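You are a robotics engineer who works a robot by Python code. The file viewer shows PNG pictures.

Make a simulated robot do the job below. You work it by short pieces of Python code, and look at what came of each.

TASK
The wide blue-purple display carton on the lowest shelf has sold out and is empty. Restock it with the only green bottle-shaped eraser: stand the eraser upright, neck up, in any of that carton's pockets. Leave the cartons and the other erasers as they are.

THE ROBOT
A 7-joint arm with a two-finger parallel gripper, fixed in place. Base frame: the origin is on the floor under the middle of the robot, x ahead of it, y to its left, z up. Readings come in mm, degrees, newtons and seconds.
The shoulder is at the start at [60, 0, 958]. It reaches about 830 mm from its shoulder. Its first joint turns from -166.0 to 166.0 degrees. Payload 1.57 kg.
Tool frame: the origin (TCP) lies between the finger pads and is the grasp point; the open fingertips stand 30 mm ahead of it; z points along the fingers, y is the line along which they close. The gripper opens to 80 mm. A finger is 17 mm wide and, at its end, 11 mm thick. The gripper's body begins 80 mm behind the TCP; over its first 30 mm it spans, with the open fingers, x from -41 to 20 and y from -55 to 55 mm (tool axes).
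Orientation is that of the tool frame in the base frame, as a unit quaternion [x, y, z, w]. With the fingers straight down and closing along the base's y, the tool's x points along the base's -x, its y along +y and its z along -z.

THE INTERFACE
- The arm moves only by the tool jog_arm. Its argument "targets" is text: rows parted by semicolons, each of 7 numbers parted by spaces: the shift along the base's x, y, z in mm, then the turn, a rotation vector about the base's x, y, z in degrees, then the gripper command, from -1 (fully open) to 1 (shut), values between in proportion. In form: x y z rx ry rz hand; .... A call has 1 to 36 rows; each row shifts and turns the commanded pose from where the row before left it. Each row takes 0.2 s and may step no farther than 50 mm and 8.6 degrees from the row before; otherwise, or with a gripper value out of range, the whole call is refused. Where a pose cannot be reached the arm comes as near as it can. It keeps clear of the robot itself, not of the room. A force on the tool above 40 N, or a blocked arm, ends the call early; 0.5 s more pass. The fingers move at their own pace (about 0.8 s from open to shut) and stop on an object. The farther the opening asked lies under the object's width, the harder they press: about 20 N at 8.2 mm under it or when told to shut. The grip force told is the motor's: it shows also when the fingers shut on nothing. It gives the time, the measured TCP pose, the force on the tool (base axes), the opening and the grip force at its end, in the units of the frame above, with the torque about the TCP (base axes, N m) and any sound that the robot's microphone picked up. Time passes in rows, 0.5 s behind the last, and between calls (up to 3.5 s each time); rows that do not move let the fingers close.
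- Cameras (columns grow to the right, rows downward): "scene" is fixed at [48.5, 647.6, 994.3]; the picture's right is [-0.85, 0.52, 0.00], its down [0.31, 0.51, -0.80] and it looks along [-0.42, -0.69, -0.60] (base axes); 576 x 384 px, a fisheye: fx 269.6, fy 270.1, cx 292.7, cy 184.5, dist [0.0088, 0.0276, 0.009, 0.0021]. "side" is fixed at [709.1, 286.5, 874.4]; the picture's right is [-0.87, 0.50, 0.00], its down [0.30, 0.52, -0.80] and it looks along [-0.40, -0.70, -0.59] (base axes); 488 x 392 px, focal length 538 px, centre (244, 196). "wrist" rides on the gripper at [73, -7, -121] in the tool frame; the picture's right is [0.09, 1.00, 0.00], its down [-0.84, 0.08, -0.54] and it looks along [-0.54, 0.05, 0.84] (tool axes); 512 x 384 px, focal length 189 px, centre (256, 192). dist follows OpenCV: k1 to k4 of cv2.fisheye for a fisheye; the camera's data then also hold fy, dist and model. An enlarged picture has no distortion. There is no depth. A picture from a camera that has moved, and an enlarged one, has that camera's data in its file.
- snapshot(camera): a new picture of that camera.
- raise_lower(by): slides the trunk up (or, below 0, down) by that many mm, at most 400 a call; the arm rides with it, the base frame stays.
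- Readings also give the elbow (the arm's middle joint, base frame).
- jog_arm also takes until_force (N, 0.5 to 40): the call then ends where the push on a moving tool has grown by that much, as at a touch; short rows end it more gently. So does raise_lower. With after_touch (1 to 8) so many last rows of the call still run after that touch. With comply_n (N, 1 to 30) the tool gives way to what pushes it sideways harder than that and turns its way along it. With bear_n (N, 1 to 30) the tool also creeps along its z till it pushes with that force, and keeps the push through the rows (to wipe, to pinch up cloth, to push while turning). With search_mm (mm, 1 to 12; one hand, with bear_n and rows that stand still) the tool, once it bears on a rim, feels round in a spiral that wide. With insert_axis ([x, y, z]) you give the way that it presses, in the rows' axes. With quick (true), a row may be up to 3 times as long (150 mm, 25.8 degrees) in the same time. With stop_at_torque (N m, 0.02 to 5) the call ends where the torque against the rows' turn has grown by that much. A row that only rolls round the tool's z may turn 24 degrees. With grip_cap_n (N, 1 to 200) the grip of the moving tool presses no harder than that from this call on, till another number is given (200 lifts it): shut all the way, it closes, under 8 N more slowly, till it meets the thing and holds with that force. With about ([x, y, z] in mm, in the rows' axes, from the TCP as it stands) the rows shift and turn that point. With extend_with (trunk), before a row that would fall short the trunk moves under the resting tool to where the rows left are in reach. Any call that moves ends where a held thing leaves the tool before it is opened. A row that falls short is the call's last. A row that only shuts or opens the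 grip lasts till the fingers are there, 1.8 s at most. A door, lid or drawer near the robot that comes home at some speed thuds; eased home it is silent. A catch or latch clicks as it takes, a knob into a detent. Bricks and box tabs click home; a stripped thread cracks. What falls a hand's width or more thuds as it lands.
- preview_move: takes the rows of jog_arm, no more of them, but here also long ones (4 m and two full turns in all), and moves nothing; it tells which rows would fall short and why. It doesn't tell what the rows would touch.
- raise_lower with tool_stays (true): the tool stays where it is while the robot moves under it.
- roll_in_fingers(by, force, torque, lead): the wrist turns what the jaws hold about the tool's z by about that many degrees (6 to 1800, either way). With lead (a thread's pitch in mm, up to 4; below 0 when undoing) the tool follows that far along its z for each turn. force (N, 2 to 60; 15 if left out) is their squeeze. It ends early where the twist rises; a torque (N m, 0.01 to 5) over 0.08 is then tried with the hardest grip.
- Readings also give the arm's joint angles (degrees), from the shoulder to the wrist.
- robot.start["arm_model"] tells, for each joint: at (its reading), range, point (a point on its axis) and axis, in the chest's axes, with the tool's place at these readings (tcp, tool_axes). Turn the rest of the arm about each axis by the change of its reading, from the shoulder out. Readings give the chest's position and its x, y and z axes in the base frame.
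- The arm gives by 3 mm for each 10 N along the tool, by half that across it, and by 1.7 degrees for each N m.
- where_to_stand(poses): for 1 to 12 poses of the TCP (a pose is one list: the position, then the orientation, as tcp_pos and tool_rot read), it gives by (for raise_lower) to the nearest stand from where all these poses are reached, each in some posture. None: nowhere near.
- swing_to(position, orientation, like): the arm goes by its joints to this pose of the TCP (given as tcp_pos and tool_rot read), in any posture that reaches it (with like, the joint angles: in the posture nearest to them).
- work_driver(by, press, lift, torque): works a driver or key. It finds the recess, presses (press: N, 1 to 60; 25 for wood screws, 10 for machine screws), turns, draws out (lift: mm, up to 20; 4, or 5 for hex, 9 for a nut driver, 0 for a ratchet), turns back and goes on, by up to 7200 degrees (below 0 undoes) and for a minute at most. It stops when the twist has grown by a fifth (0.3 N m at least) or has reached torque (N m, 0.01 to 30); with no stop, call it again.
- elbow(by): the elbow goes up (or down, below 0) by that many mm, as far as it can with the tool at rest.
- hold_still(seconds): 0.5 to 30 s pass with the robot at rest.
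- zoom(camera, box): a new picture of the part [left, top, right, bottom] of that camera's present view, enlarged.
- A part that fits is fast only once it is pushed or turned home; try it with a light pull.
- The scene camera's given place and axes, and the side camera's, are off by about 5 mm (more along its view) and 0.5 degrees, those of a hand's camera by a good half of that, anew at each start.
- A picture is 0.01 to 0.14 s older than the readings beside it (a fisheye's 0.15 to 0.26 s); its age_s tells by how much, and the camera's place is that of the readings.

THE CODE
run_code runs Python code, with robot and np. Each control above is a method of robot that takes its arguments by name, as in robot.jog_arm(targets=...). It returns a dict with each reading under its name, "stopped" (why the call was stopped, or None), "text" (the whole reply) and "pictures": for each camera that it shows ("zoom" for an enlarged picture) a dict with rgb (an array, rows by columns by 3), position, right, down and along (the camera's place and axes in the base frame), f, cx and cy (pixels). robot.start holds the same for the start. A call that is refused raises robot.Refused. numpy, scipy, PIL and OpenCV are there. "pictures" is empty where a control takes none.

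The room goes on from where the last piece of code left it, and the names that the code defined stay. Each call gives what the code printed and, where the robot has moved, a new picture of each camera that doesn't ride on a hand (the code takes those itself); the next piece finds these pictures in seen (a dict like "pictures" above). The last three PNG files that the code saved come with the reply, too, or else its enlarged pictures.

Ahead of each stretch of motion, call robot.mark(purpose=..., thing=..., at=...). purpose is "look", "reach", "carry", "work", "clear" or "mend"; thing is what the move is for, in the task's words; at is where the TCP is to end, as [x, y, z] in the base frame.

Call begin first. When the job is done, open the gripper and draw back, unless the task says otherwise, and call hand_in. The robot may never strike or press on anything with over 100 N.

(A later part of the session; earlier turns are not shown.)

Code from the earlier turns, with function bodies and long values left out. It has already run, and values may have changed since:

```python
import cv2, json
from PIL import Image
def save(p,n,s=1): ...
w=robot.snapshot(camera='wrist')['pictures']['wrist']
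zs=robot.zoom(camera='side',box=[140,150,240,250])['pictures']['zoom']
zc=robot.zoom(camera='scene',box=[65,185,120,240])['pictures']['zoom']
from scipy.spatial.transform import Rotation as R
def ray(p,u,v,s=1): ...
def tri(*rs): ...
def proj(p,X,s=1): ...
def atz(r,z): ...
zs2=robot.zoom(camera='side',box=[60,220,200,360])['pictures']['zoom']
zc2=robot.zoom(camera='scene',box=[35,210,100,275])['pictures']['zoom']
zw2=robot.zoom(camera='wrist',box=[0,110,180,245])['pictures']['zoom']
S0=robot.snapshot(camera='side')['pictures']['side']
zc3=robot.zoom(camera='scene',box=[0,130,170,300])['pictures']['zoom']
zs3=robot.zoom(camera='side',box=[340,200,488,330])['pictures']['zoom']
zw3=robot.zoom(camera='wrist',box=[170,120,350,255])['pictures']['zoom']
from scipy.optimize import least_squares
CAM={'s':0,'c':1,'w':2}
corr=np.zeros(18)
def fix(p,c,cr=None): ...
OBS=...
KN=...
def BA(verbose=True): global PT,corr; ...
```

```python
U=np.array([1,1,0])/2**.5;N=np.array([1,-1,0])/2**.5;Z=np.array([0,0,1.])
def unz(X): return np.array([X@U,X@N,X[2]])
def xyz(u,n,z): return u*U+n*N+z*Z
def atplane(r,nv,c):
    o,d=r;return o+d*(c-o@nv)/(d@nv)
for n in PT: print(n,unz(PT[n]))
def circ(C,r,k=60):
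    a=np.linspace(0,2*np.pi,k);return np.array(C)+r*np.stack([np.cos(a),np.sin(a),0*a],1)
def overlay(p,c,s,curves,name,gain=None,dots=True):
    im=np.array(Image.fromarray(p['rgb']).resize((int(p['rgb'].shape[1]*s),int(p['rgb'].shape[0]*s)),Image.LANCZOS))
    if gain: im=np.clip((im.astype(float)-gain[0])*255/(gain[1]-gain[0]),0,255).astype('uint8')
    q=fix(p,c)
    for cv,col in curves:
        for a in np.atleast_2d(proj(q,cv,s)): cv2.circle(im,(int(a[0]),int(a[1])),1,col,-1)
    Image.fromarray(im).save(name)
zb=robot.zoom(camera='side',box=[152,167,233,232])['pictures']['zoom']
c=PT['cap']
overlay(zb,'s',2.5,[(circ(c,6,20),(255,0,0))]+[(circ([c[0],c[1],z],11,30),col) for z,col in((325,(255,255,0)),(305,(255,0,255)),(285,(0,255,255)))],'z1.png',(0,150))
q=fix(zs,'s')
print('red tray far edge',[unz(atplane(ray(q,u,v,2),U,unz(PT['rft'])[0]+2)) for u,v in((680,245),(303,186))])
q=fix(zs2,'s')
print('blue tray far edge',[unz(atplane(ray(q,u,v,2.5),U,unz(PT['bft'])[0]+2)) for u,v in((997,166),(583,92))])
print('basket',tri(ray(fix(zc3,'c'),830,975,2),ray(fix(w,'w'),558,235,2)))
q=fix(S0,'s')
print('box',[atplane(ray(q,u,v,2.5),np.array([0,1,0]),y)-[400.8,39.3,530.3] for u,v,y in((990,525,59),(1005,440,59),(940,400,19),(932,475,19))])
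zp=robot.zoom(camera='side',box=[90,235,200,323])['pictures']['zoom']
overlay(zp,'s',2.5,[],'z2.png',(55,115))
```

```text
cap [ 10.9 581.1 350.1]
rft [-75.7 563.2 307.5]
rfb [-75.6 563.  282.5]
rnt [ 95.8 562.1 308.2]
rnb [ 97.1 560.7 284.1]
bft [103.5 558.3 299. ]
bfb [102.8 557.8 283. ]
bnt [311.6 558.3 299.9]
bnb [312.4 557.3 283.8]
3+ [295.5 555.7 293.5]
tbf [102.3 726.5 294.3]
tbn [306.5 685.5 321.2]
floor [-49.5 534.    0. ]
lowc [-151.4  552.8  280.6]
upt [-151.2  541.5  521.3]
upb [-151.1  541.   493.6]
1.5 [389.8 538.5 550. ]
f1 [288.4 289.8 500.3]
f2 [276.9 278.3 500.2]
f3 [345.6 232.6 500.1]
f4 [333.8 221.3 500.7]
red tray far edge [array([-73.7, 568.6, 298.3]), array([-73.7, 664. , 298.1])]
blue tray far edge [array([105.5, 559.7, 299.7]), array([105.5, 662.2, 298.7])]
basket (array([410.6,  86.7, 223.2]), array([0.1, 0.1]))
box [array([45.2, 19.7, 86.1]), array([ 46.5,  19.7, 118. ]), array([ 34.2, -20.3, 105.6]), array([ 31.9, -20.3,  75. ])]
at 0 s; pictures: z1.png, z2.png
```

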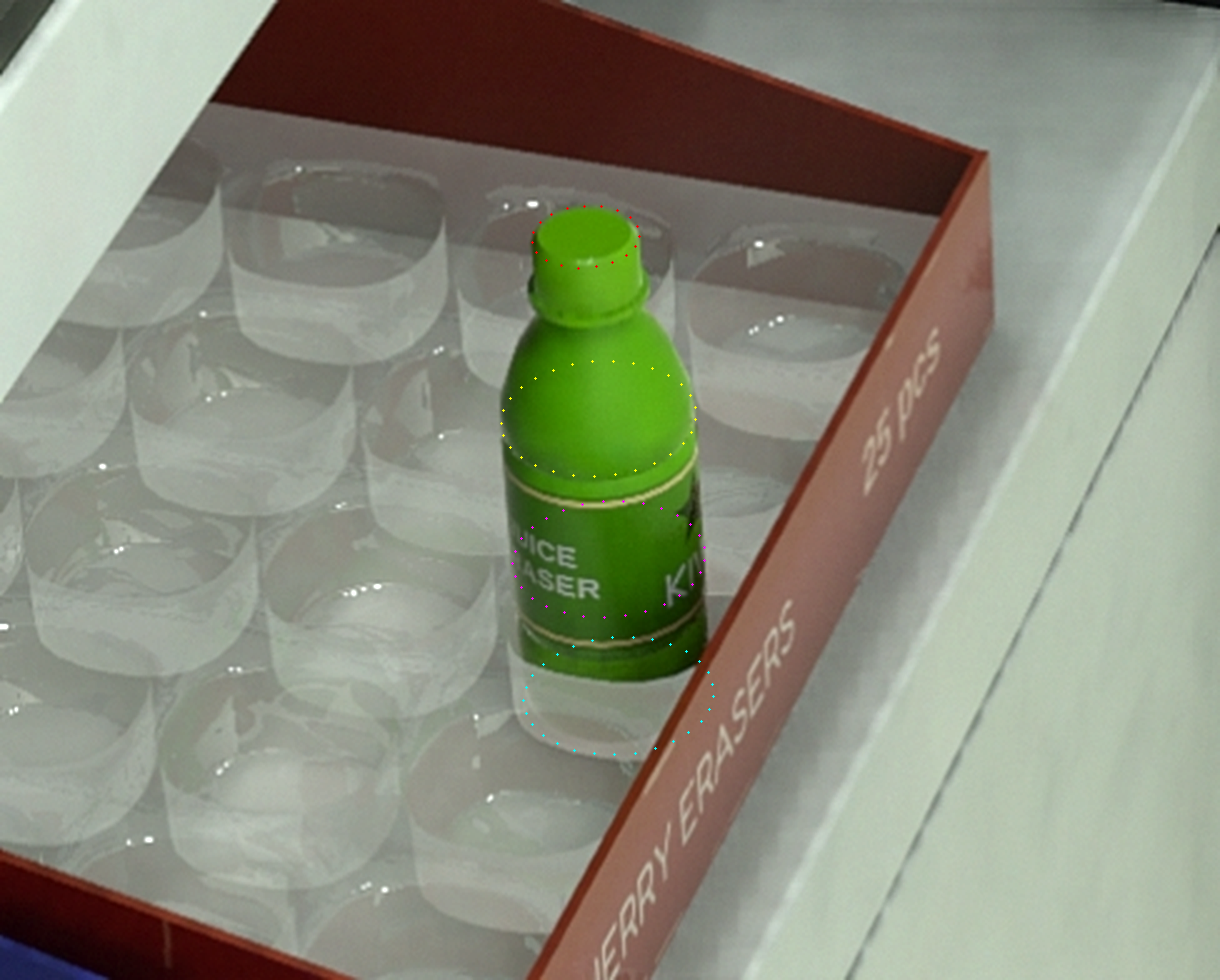

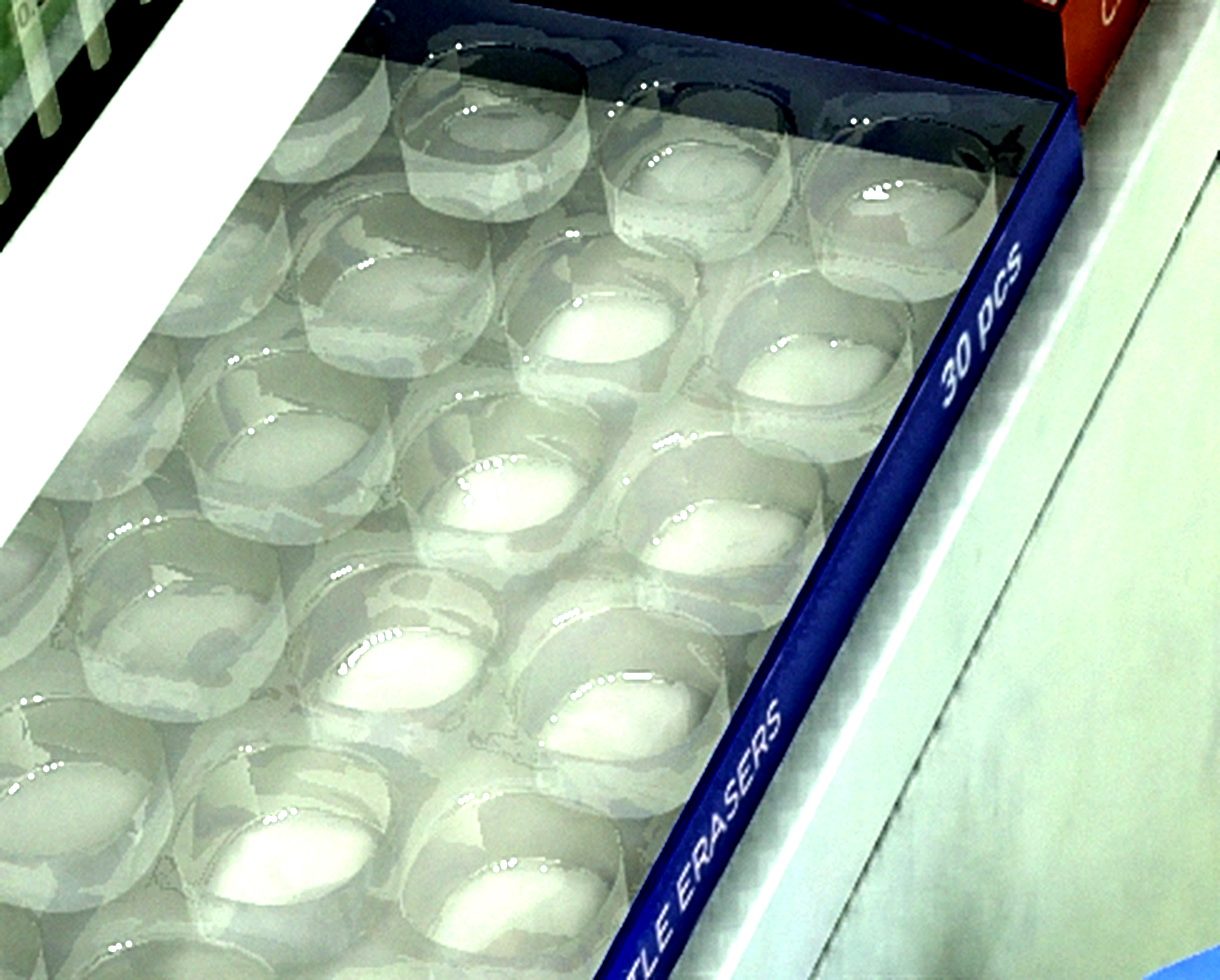

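```python
q=fix(zp,'s')
for uv in [(900,175),(812,337),(722,503),(620,683),(510,870),(695,140),(600,297),(503,463),(395,638),(283,825),(492,103),(395,258),(287,420),(180,597)]:
    print(uv,unz(atz(ray(q,*uv,2.5),299)))
cur=[]
for i in range(6):
    for j in range(3):
        cur+=[(circ(xyz(123+34*i,576.5+28*j,299),13,40),(255,0,0)),(circ(xyz(123+34*i,576.5+28*j,285),12.5,30),(0,0,255))]
overlay(zp,'s',2.5,cur,'z2.png',(55,115))
def Rt(pitch,yaw=-45):
    return R.from_euler('z',yaw,degrees=True)*R.from_euler('y',-(90-pitch),degrees=True)*R.from_quat([0,1,0,0])
Rg=Rt(45);print(Rg.as_matrix().round(2).tolist())
poses=[list(xyz(*a))+list(Rg.as_quat()) for a in((11,520,375),(11,568,333),(11,568,365),(157,564,365),(157,564,333),(157,480,400))]
print(robot.where_to_stand(poses=poses)['text'])
```

```text
(900, 175) [125.8 575.8 299. ]
(812, 337) [159.7 575.3 299. ]
(722, 503) [192.2 574.9 299. ]
(620, 683) [225.4 574.9 299. ]
(510, 870) [257.9 575.5 299. ]
(695, 140) [126.6 606.6 299. ]
(600, 297) [160.  606.5 299. ]
(503, 463) [193. 606. 299.]
(395, 638) [225.9 606.2 299. ]
(283, 825) [258.6 606.  299. ]
(492, 103) [126.9 637.8 299. ]
(395, 258) [160.3 637.2 299. ]
(287, 420) [193.2 637.5 299. ]
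(180, 597) [226.6 636.4 299. ]
[[-0.5, 0.71, 0.5], [0.5, 0.71, -0.5], [-0.71, 0.0, -0.71]]
by: -200.0
at 0 s; pictures: scene, side, z2.png
```

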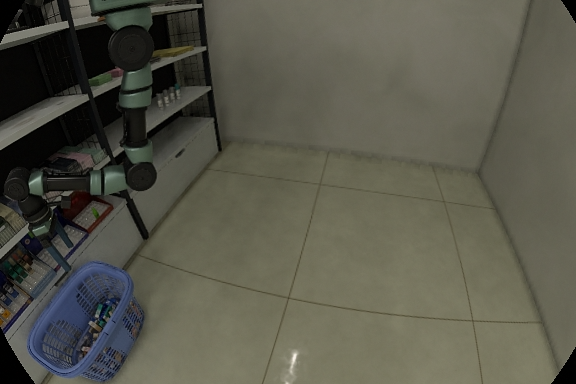

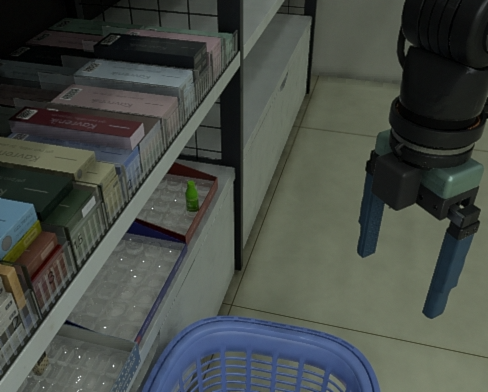

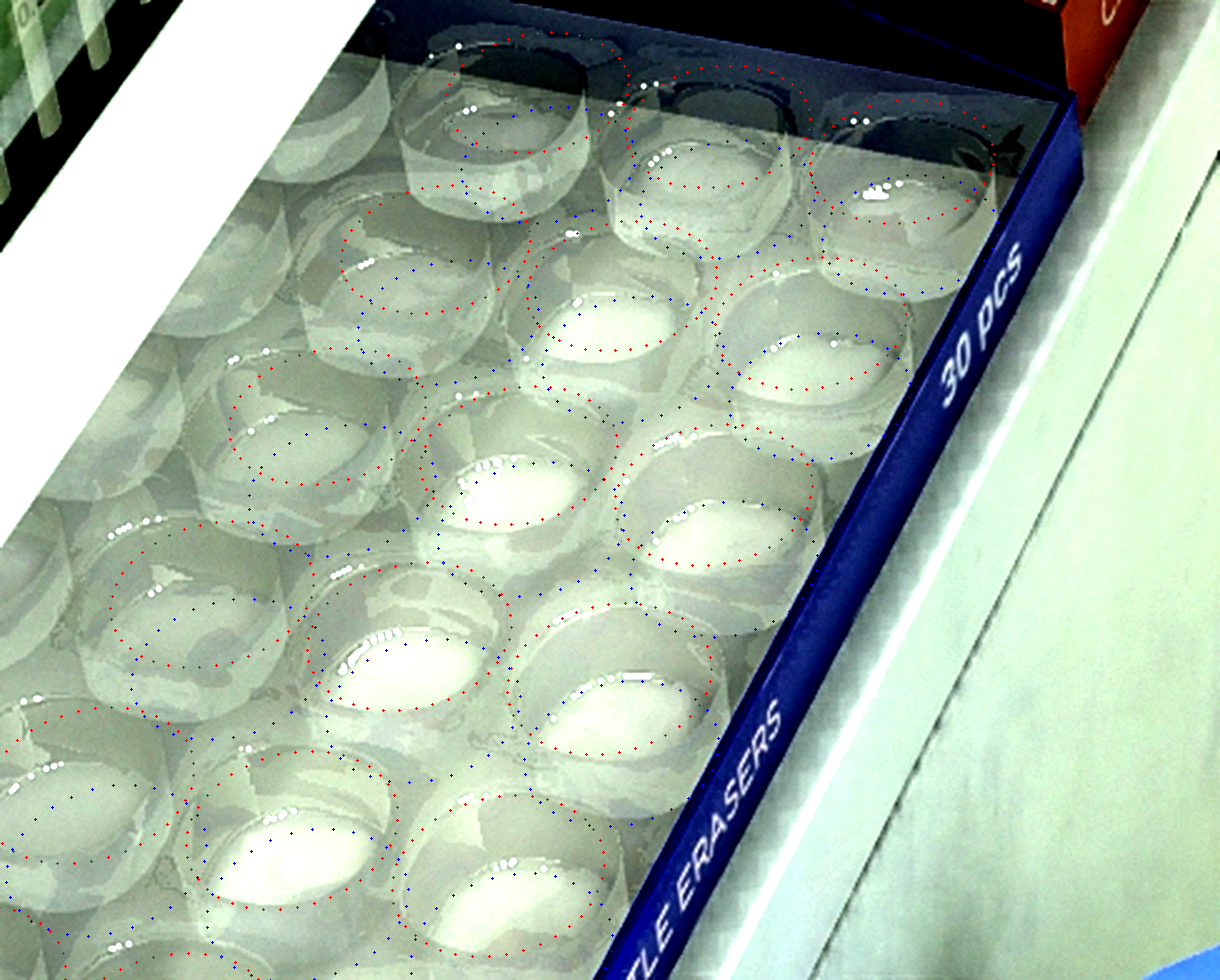

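```python
def show(r):
    print({k:r[k] for k in ('stopped','time','tcp_pos','tool_rot','ft_force','ft_torque','gripper_width','gripper_force','joint angles','elbow') if k in r}, 'unz',unz(np.array(r['tcp_pos'])))
    for l in r['text'].splitlines():
        if 'sound' in l.lower(): print(l)
def txt(rows): return '; '.join(' '.join(f'{v:.3f}' for v in r) for r in rows)
def ease(n):
    t=np.linspace(0,1,n+1);return t*t*(3-2*t)
def line(dp,rv,g0,g1,n):
    s=ease(n);return [list(np.array(dp)*(b-a))+list(np.array(rv)*(b-a))+[g0+(g1-g0)*b] for a,b in zip(s[:-1],s[1:])]
Rg=Rt(42);tz=Rg.apply([0,0,1])
G=xyz(10.9,581.1,320)-18*tz
PRE=G-55*tz
robot.mark(purpose='reach',thing='green bottle-shaped eraser',at=[float(v) for v in G])
r=robot.raise_lower(by=-160);show(r)
rv=(Rg*R.from_quat(r['tool_rot']).inv()).as_rotvec(degrees=True)
rows=line(PRE-r['tcp_pos'],rv,-1,-0.15,14)
print(robot.preview_move(targets=txt(rows+[list(G-PRE)+[0,0,0,-.15],[0,0,35,0,0,0,-.15],list(147*U)+[0,0,0,-.15],[0,0,-35,0,0,0,-.15]]))['text'])
```

```text
{'stopped': None, 'time': 2.5, 'tcp_pos': [398.0, 39.1, 369.8], 'tool_rot': [0.0, 1.0, 0.0, 0.0], 'ft_force': [0.2, 0.5, 0.3], 'ft_torque': [-0.01, 0.04, -0.02], 'gripper_width': 80.0, 'gripper_force': 0.0, 'joint angles': [-4.8, 4.7, -1.8, 109.2, 0.2, -114.0, 6.6], 'elbow': [112.5, 5.0, 502.0]} unz [309.1 253.8 369.8]
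every row is in reach
at 3 s; pictures: scene, side
```

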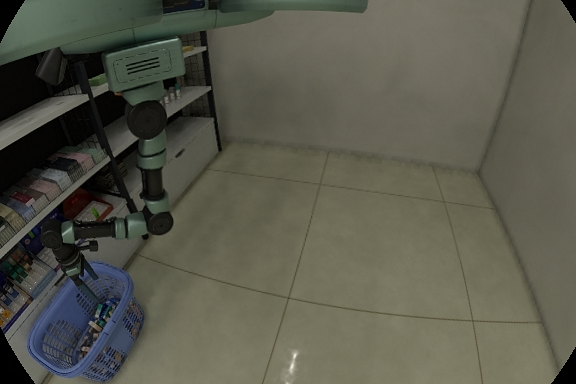

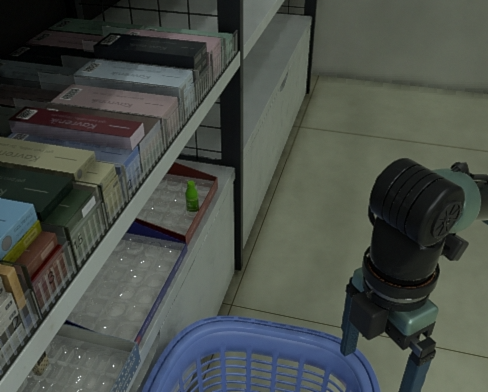

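```python
w1z=robot.zoom(camera='wrist',box=[0,190,200,340])['pictures']['zoom']
r=robot.jog_arm(targets=txt(rows));show(r)
w2=robot.snapshot(camera='wrist')['pictures']['wrist'];save(w2,'w.png',2.5)
w2z=robot.zoom(camera='wrist',box=[196,95,324,191])['pictures']['zoom']
c=PT['cap']
bot=[(circ(c,6,20),(255,0,0))]+[(circ([c[0],c[1],z],11,30),col) for z,col in((325,(255,255,0)),(305,(255,0,255)),(285,(0,255,255)))]
overlay(w2z,'w',2.5,bot,'z1.png')
s2z=robot.zoom(camera='side',box=[152,140,272,236])['pictures']['zoom']
def tips(r):
    Rr=R.from_quat(r['tool_rot']);h=r['gripper_width']/2
    return np.array([r['tcp_pos']+Rr.apply([sx*8.2,sy*h,30]) for sy in(-1,1) for sx in(-1,1)])
overlay(s2z,'s',2.5,[(tips(r),(255,0,0))],'z2.png',(0,160))
r2=r
```

```text
{'stopped': None, 'time': 5.7, 'tcp_pos': [382.0, -366.4, 368.2], 'tool_rot': [0.349, 0.844, -0.155, 0.376], 'ft_force': [-0.4, 0.4, 0.5], 'ft_torque': [0.01, -0.01, 0.0], 'gripper_width': 47.1, 'gripper_force': 0.0, 'joint angles': [22.3, -2.2, 27.5, 102.0, 5.4, -52.2, -5.8], 'elbow': [69.6, -21.2, 497.5]} unz [ 11.  529.2 368.2]
at 6 s; pictures: scene, side, w.png, z1.png, z2.png
```

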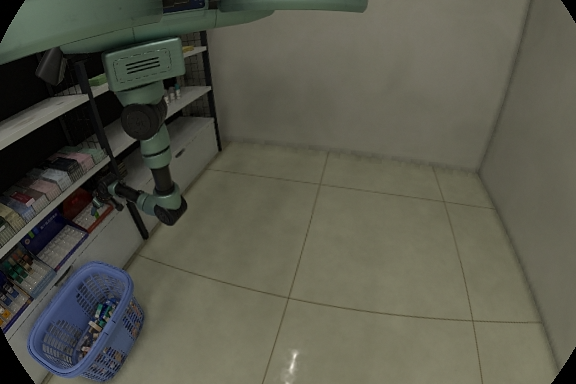

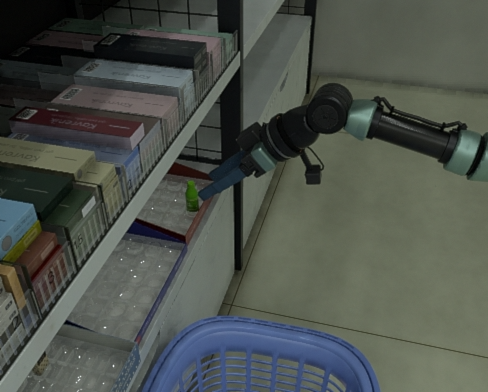

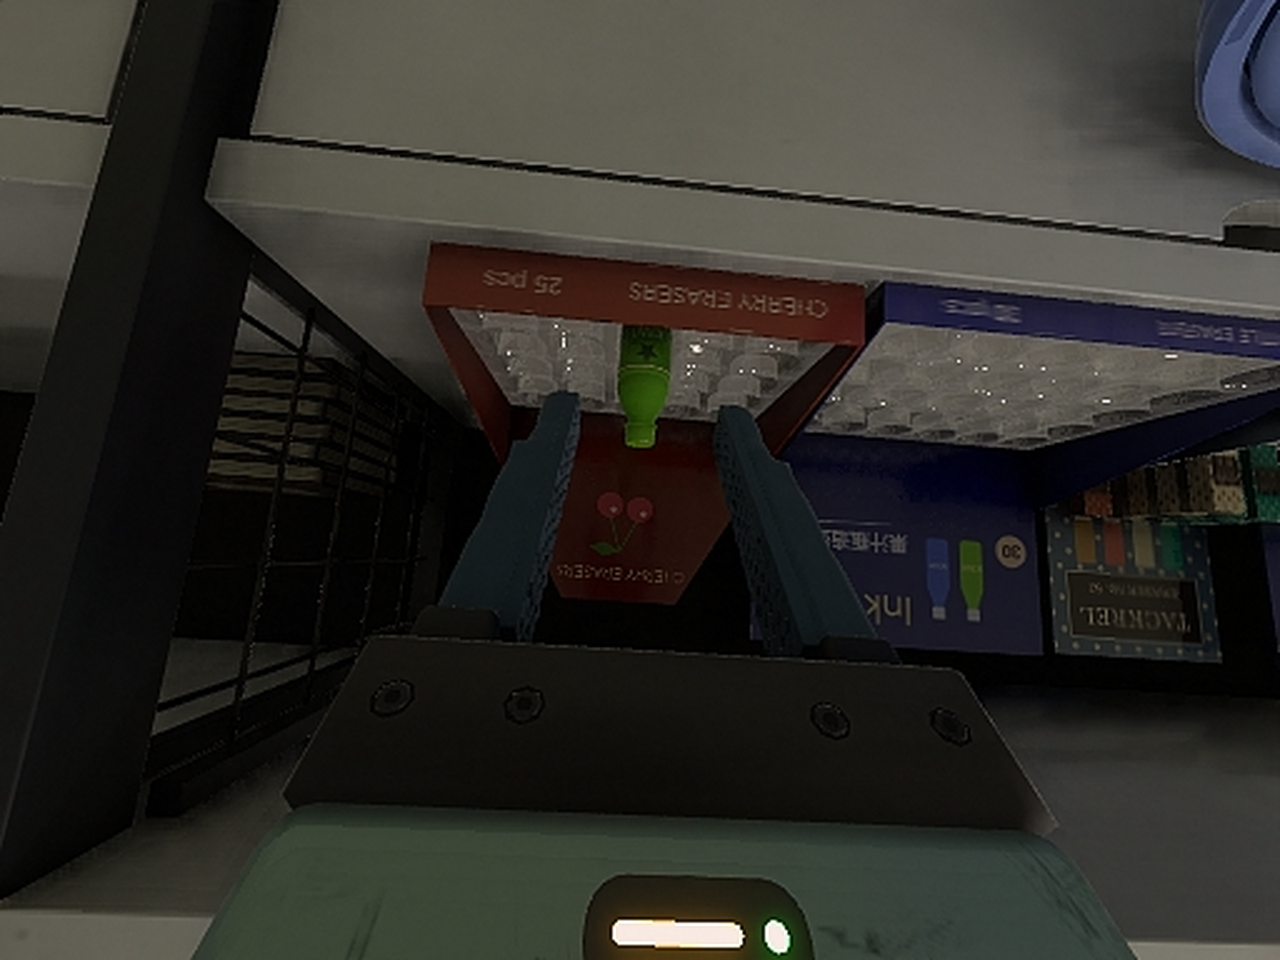

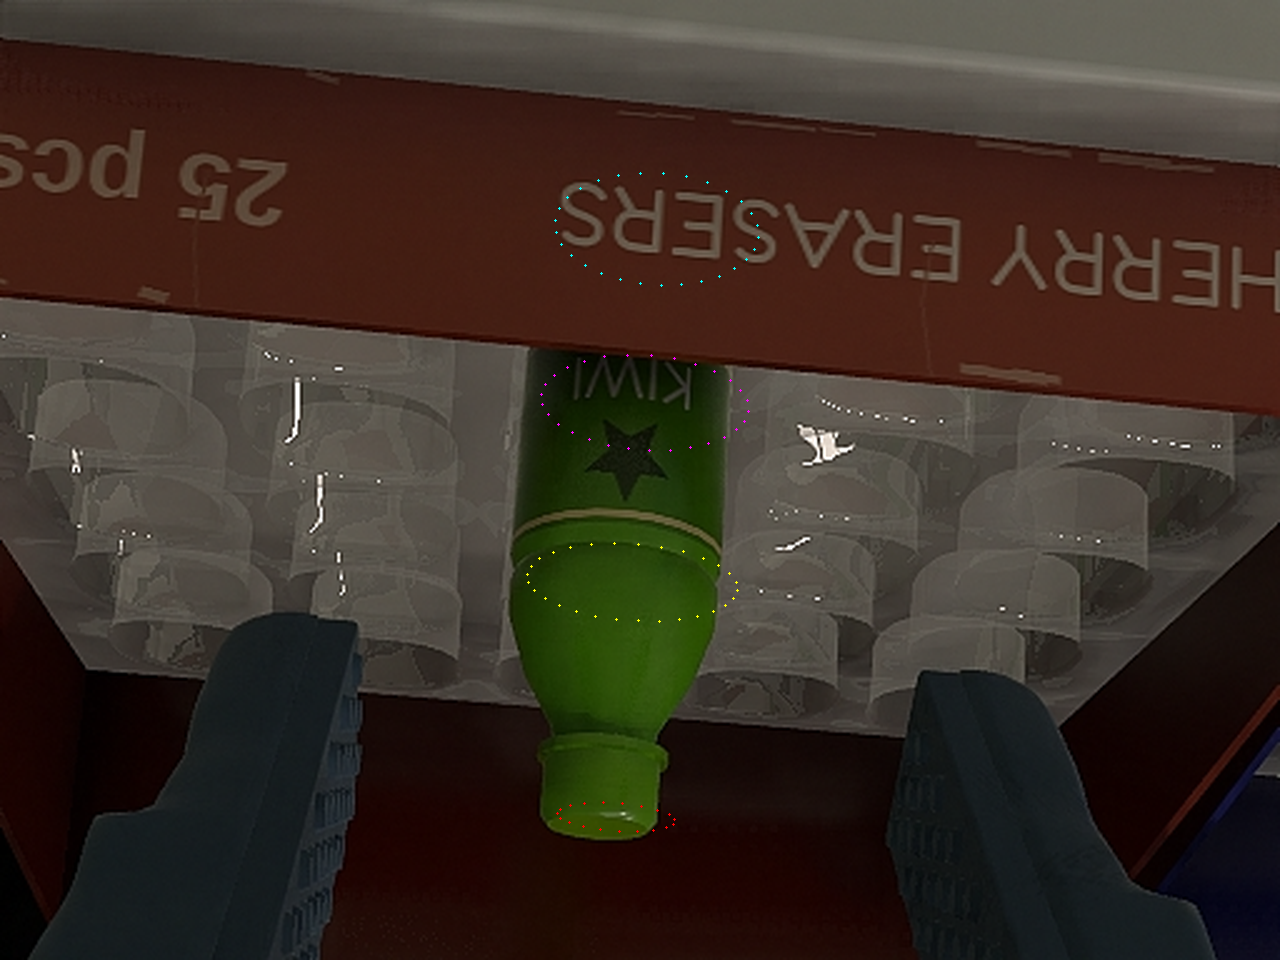

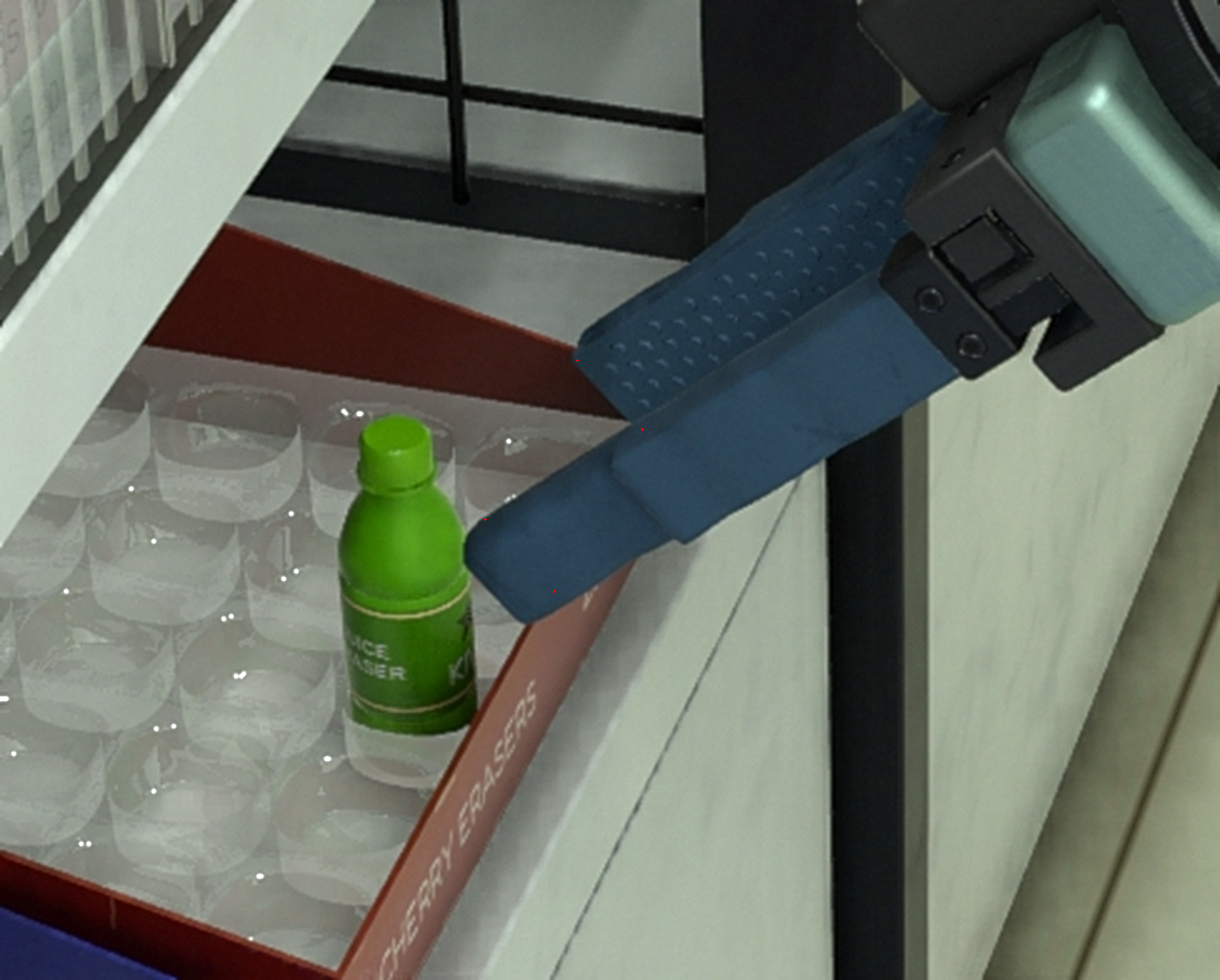

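```python
OBS['cap'].append(('w',w2z,599,826,2.5))
for n,uv in {'rft':(423,305),'rfb':(431,242),'rnt':(864,346),'rnb':(863,285),'bft':(886,322),'bfb':(885,282),'lowc':(205,198)}.items(): OBS[n].append(('w',w2,*uv,2.5))
T=tips(r2)
OBS['g1']=[('w',w2z,357,790,2.5),('s',s2z,577,360,2.5)];OBS['g2']=[('w',w2z,357,622,2.5)];OBS['g3']=[('w',w2z,887,840,2.5)];OBS['g4']=[('w',w2z,920,672,2.5)]
for i in range(4): KN[f'g{i+1}']=(T[i],[.6,.6,.6])
BA()
for n in PT: print(n,unz(PT[n]))
```

```text
[[-0.21, 1.57, 3.83, -0.05, -0.13, -0.02], [0.11, 0.88, -2.72, 0.04, -0.27, 0.35], [-2.3, 1.47, 1.58, -0.01, -0.14, -0.02]] 28.315715920479875
cap [ 417.9 -404.3  350.1] [[0.0, -0.0], [-1.0, -1.0], [0.0, -1.0]]
rft [ 343.8 -452.9  307.4] [[0.0, -0.0], [-1.0, 0.0], [-0.0, -0.0]]
rfb [ 343.4 -453.2  281.7] [[0.0, 1.0], [1.0, -0.0], [-0.0, 1.0]]
rnt [ 464.6 -331.   307.6] [[-0.0, -2.0], [-1.0, -0.0], [1.0, -1.0], [-0.0, -0.0]]
rnb [ 465.4 -331.4  281.1] [[2.0, -1.0], [1.0, 2.0], [-0.0, 0.0]]
bft [ 467.3 -323.3  298.3] [[0.0, 0.0], [1.0, 6.0], [-3.0, 1.0], [1.0, -1.0]]
bfb [ 466.5 -323.4  282. ] [[-0.0, -0.0], [1.0, 1.0], [-0.0, 1.0], [0.0, 0.0]]
bnt [ 614.4 -174.9  299.5] [[1.0, 0.0], [-0.0, 2.0]]
bnb [ 614.3 -173.6  283.2] [[-0.0, -0.0], [0.0, -1.0]]
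3+ [ 601.8 -185.   292.3] [[0.0, -2.0], [-1.0, 1.0], [1.0, 3.0]]
tbf [ 586.7 -445.2  292.2] [[-1.0, 0.0], [-0.0, -1.0]]
tbn [ 700.8 -268.6  320.9] [[-2.0, -2.0], [1.0, -3.0]]
floor [ 341.7 -413.3   -0. ] [[-1.0, -1.0], [-1.0, -0.0], [4.0, -8.0]]
lowc [ 282.2 -499.9  279.8] [[0.0, 0.0], [0.0, -0.0], [0.0, 0.0]]
upt [ 274.9 -490.5  521.8] [[0.0, 1.0], [-0.0, -1.0]]
upb [ 274.6 -490.3  494.1] [[-0.0, -1.0], [0.0, 2.0]]
1.5 [ 656.5 -105.9  549.6] [[-0.0, -0.0], [0.0, 1.0]]
f1 [408.4  -0.7 500.1] [[0.0, 0.0], [1.0, 1.0], [-0.0, 4.0]]
f2 [392.1  -0.8 500. ] [[1.0, 1.0], [-1.0, -0.0], [-1.0, 1.0]]
f3 [408.2  80.4 499.8] [[-2.0, -1.0], [-0.0, 1.0]]
f4 [392.   80.  500.4] [[-2.0, 1.0]]
g1 [ 384.7 -403.1  354.6] [[1.0, -1.0], [-0.0, 0.0]]
g2 [ 376.9 -395.7  342.7] [[2.0, -1.0]]
g3 [ 418.4 -369.4  355.1] [[0.0, -2.0]]
g4 [ 410.7 -361.7  342.8] [[0.0, -2.0]]
cap [  9.7 581.4 350.1]
rft [-77.1 563.4 307.4]
rfb [-77.6 563.3 281.7]
rnt [ 94.4 562.6 307.6]
rnb [ 94.7 563.4 281.1]
bft [101.9 559.1 298.3]
bfb [101.2 558.5 282. ]
bnt [310.8 558.2 299.5]
bnb [311.6 557.2 283.2]
3+ [294.7 556.4 292.3]
tbf [100.1 729.7 292.2]
tbn [305.6 685.4 320.9]
floor [-50.6 533.8  -0. ]
lowc [-154.   553.1  279.8]
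upt [-152.5  541.2  521.8]
upb [-152.5  540.9  494.1]
1.5 [389.3 539.1 549.6]
f1 [288.2 289.3 500.1]
f2 [276.7 277.8 500. ]
f3 [345.5 231.8 499.8]
f4 [333.8 220.6 500.4]
g1 [-13.  557.1 354.6]
g2 [-13.3 546.3 342.7]
g3 [ 34.7 557.1 355.1]
g4 [ 34.7 546.1 342.8]
at 6 s; pictures: none, as the robot has not moved
```

```python
G=xyz(9.6,581.4,320)-18*tz
robot.mark(purpose='reach',thing='green bottle-shaped eraser',at=[float(v) for v in G])
rows=line(G-r['tcp_pos'],[0,0,0],-.15,-.15,5)+[[0,0,0,0,0,0,1]]
r=robot.jog_arm(targets=txt(rows),grip_cap_n=15);show(r);r3=r
w3z=robot.zoom(camera='wrist',box=[186,120,336,240])['pictures']['zoom']
c=PT['cap']
def botm(c): return [(circ(c,6,20),(255,0,0))]+[(circ(c-[0,0,z],11,30),col) for z,col in((25,(255,255,0)),(45,(255,0,255)),(65,(0,255,255)))]
overlay(w3z,'w',2.5,botm(c),'z1.png')
s3z=robot.zoom(camera='side',box=[152,150,262,238])['pictures']['zoom']
overlay(s3z,'s',2.5,[(tips(r),(255,0,0))]+botm(c),'z2.png',(0,160))
```

```text
{'stopped': None, 'time': 8.3, 'tcp_pos': [406.5, -393.9, 333.3], 'tool_rot': [0.349, 0.844, -0.156, 0.376], 'ft_force': [0.3, 0.4, -0.5], 'ft_torque': [0.01, -0.01, -0.02], 'gripper_width': 20.7, 'gripper_force': 14.6, 'joint angles': [24.1, 6.1, 28.9, 86.7, 5.6, -44.6, -11.4], 'elbow': [109.6, -36.1, 500.7]} unz [  8.9 566.  333.3]
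at 8 s; pictures: scene, side, z1.png, z2.png
```

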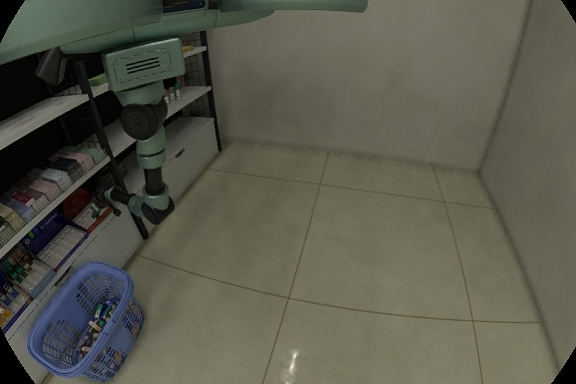

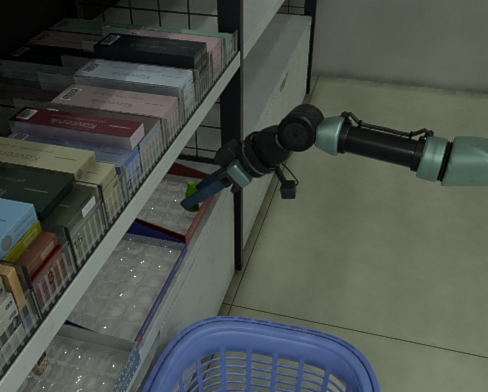

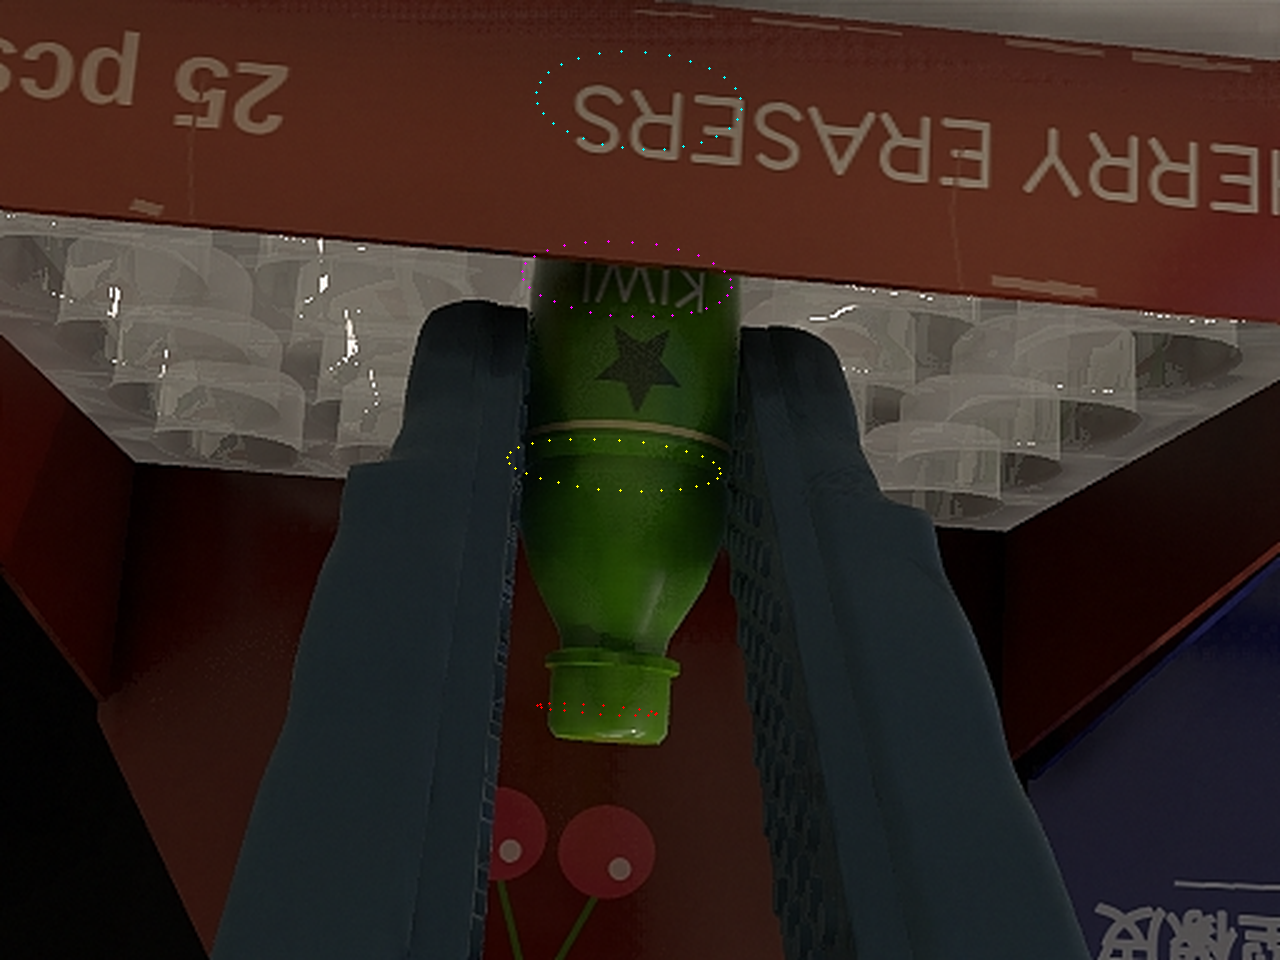

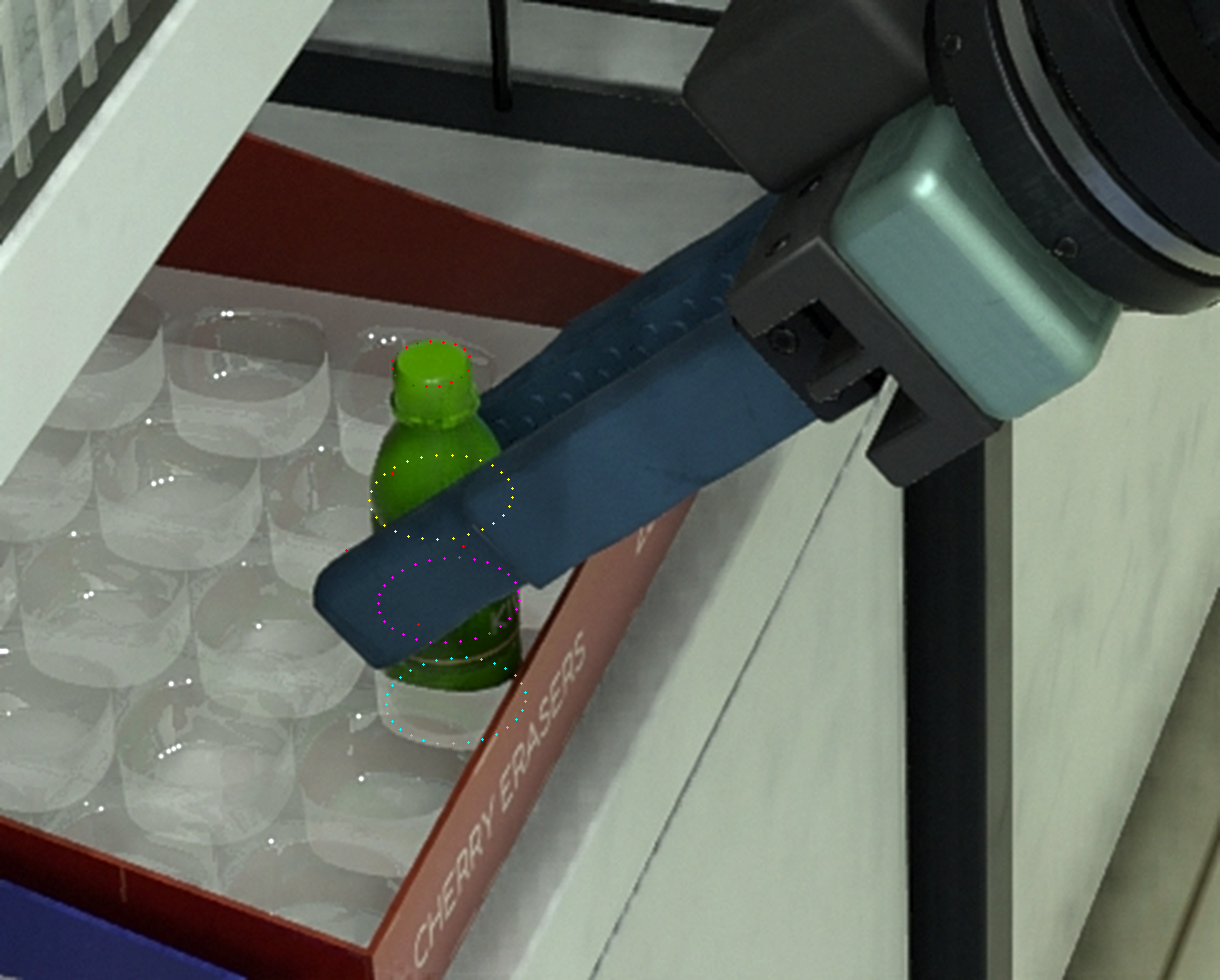

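```python
q=fix(zs,'s')
print('red wall',[unz(atplane(ray(q,u,v,2),U,94.4)) for u,v in((454,672),(278,607),(65,531))])
q=fix(zs2,'s')
print('blue wall',[unz(atplane(ray(q,u,v,2.5),U,102)) for u,v in((1003,163),(638,12))])
cur=[]
for i in range(6):
    for j in range(3):
        cur+=[(circ(xyz(124.3+33*i,575.8-.15*i+31*j,298),13.3,40),(255,0,0)),(circ(xyz(124.3+33*i,575.8-.15*i+31*j,284),12.8,30),(0,0,255))]
overlay(zp,'s',2.5,cur,'z2.png',(55,115))
w3=robot.snapshot(camera='wrist')['pictures']['wrist']
overlay(w3,'w',2.5,[(PT[n],(255,255,0)) for n in('rft','rfb','rnt','rnb','bft','bfb','lowc','cap')],'z1.png',(0,160))
print(w3['position'],w3z['position'])
```

```text
red wall [array([ 94.4, 562.6, 307.2]), array([ 94.4, 600.2, 316.2]), array([ 94.4, 646.2, 326.5])]
blue wall [array([102. , 559.6, 298.3]), array([102. , 646.6, 324.1])]
[ 304.8 -300.3  360.2] [ 304.8 -300.3  360.2]
at 8 s; pictures: z2.png, z1.png
```

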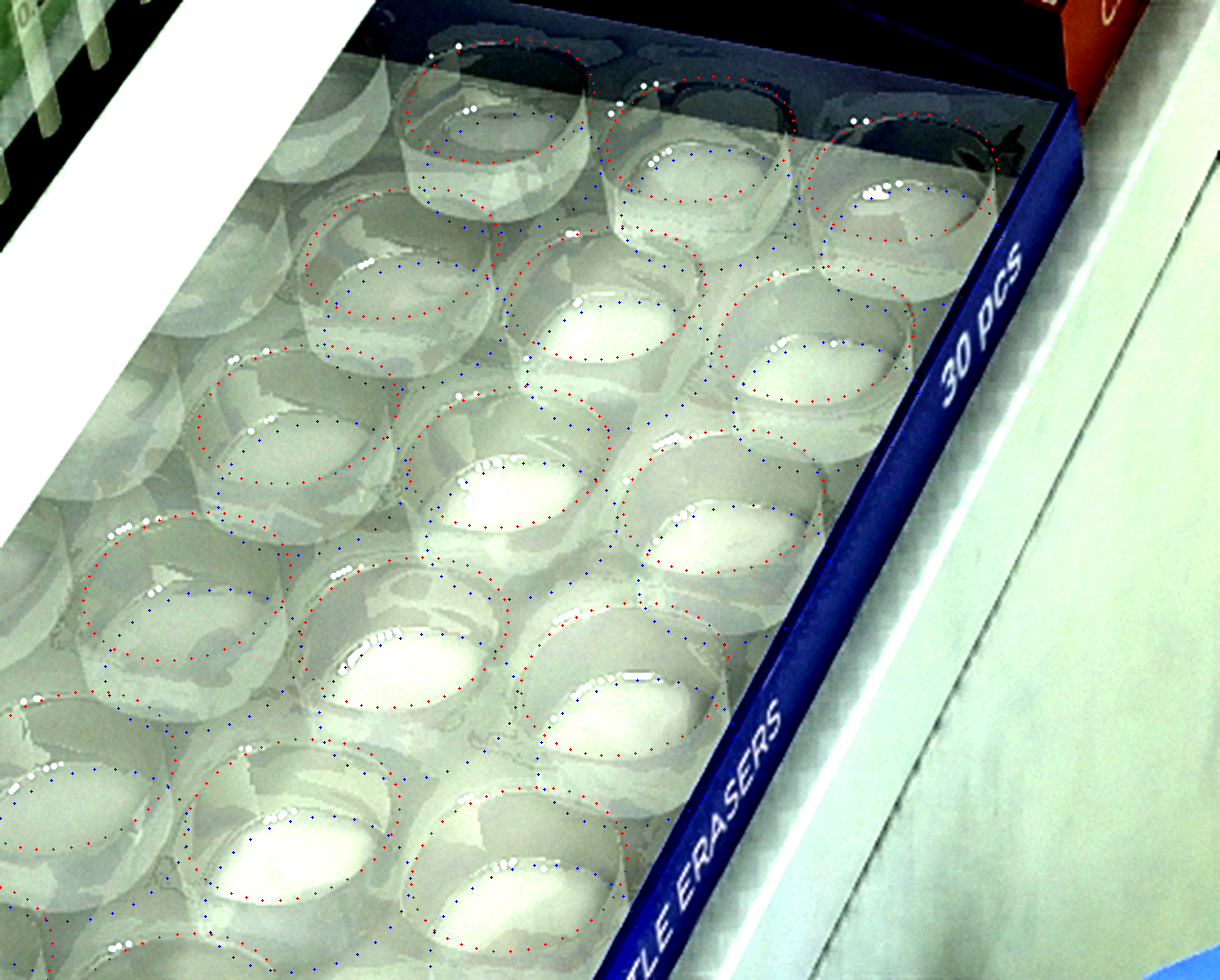

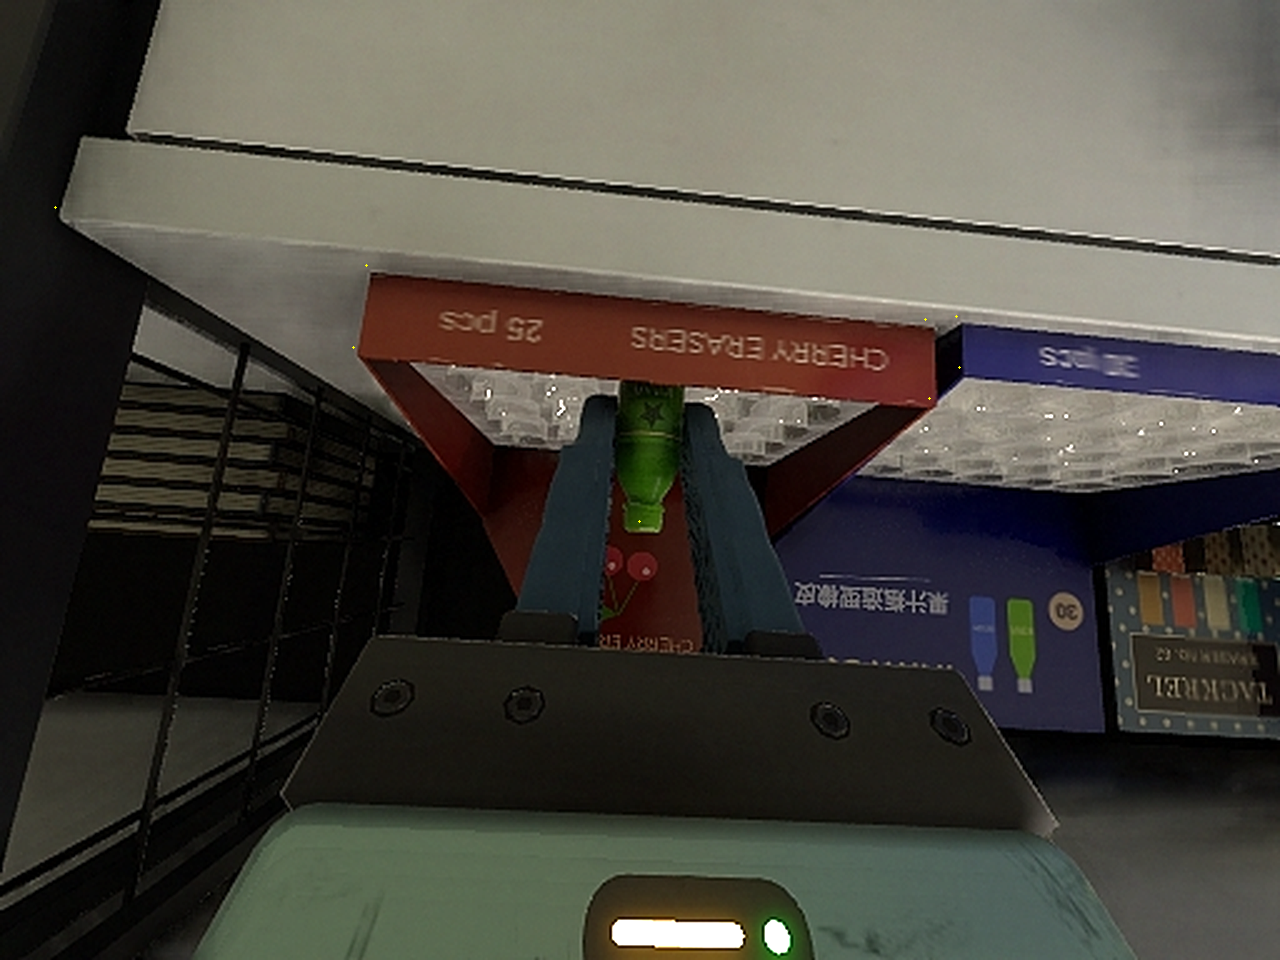

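```python
way=np.array([(0,0,0),(0,0,4),(0,0,13),(0,0,25),(5,-1,36),(20,-3,43),(46,-5,45),(78,-5.6,45),(108,-5.6,44),(131,-5.6,39),(143,-5.6,32),(147,-5.6,25),(147.6,-5.6,22)])
robot.mark(purpose='carry',thing='green bottle-shaped eraser',at=[float(v) for v in G+xyz(147.6,-5.6,0)])
rows=[list(xyz(*d))+[0,0,0,1] for d in np.diff(way,axis=0)]
r=robot.jog_arm(targets=txt(rows));show(r);r4=r
c4=PT['cap']+xyz(*way[-1])
pk=[]
for i in range(4):
    for j in range(2):
        pk+=[(circ(xyz(124.3+33*i,575.8-.15*i+31*j,298),13.3,40),(255,0,0))]
w4=robot.snapshot(camera='wrist')['pictures']['wrist']
overlay(w4,'w',2.5,[(PT[n],(255,255,0)) for n in('rft','rfb','rnt','rnb','bft','bfb','bnt','bnb')],'z3.png',(0,160))
w4z=robot.zoom(camera='wrist',box=[180,100,340,220])['pictures']['zoom']
overlay(w4z,'w',2.5,botm(c4)+pk,'z1.png',(0,160))
s4z=robot.zoom(camera='side',box=[115,205,225,293])['pictures']['zoom']
overlay(s4z,'s',2.5,botm(c4)+pk,'z2.png',(0,150))
```

```text
{'stopped': None, 'time': 11.2, 'tcp_pos': [509.4, -285.3, 354.6], 'tool_rot': [0.349, 0.844, -0.156, 0.376], 'ft_force': [1.4, -0.6, -0.1], 'ft_torque': [-0.01, -0.05, -0.01], 'gripper_width': 20.7, 'gripper_force': 13.3, 'joint angles': [10.0, 7.8, 19.0, 88.4, -17.9, -49.9, 20.7], 'elbow': [124.1, -20.5, 504.9]} unz [158.5 561.9 354.6]
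at 11 s; pictures: scene, side, z3.png, z1.png, z2.png
```

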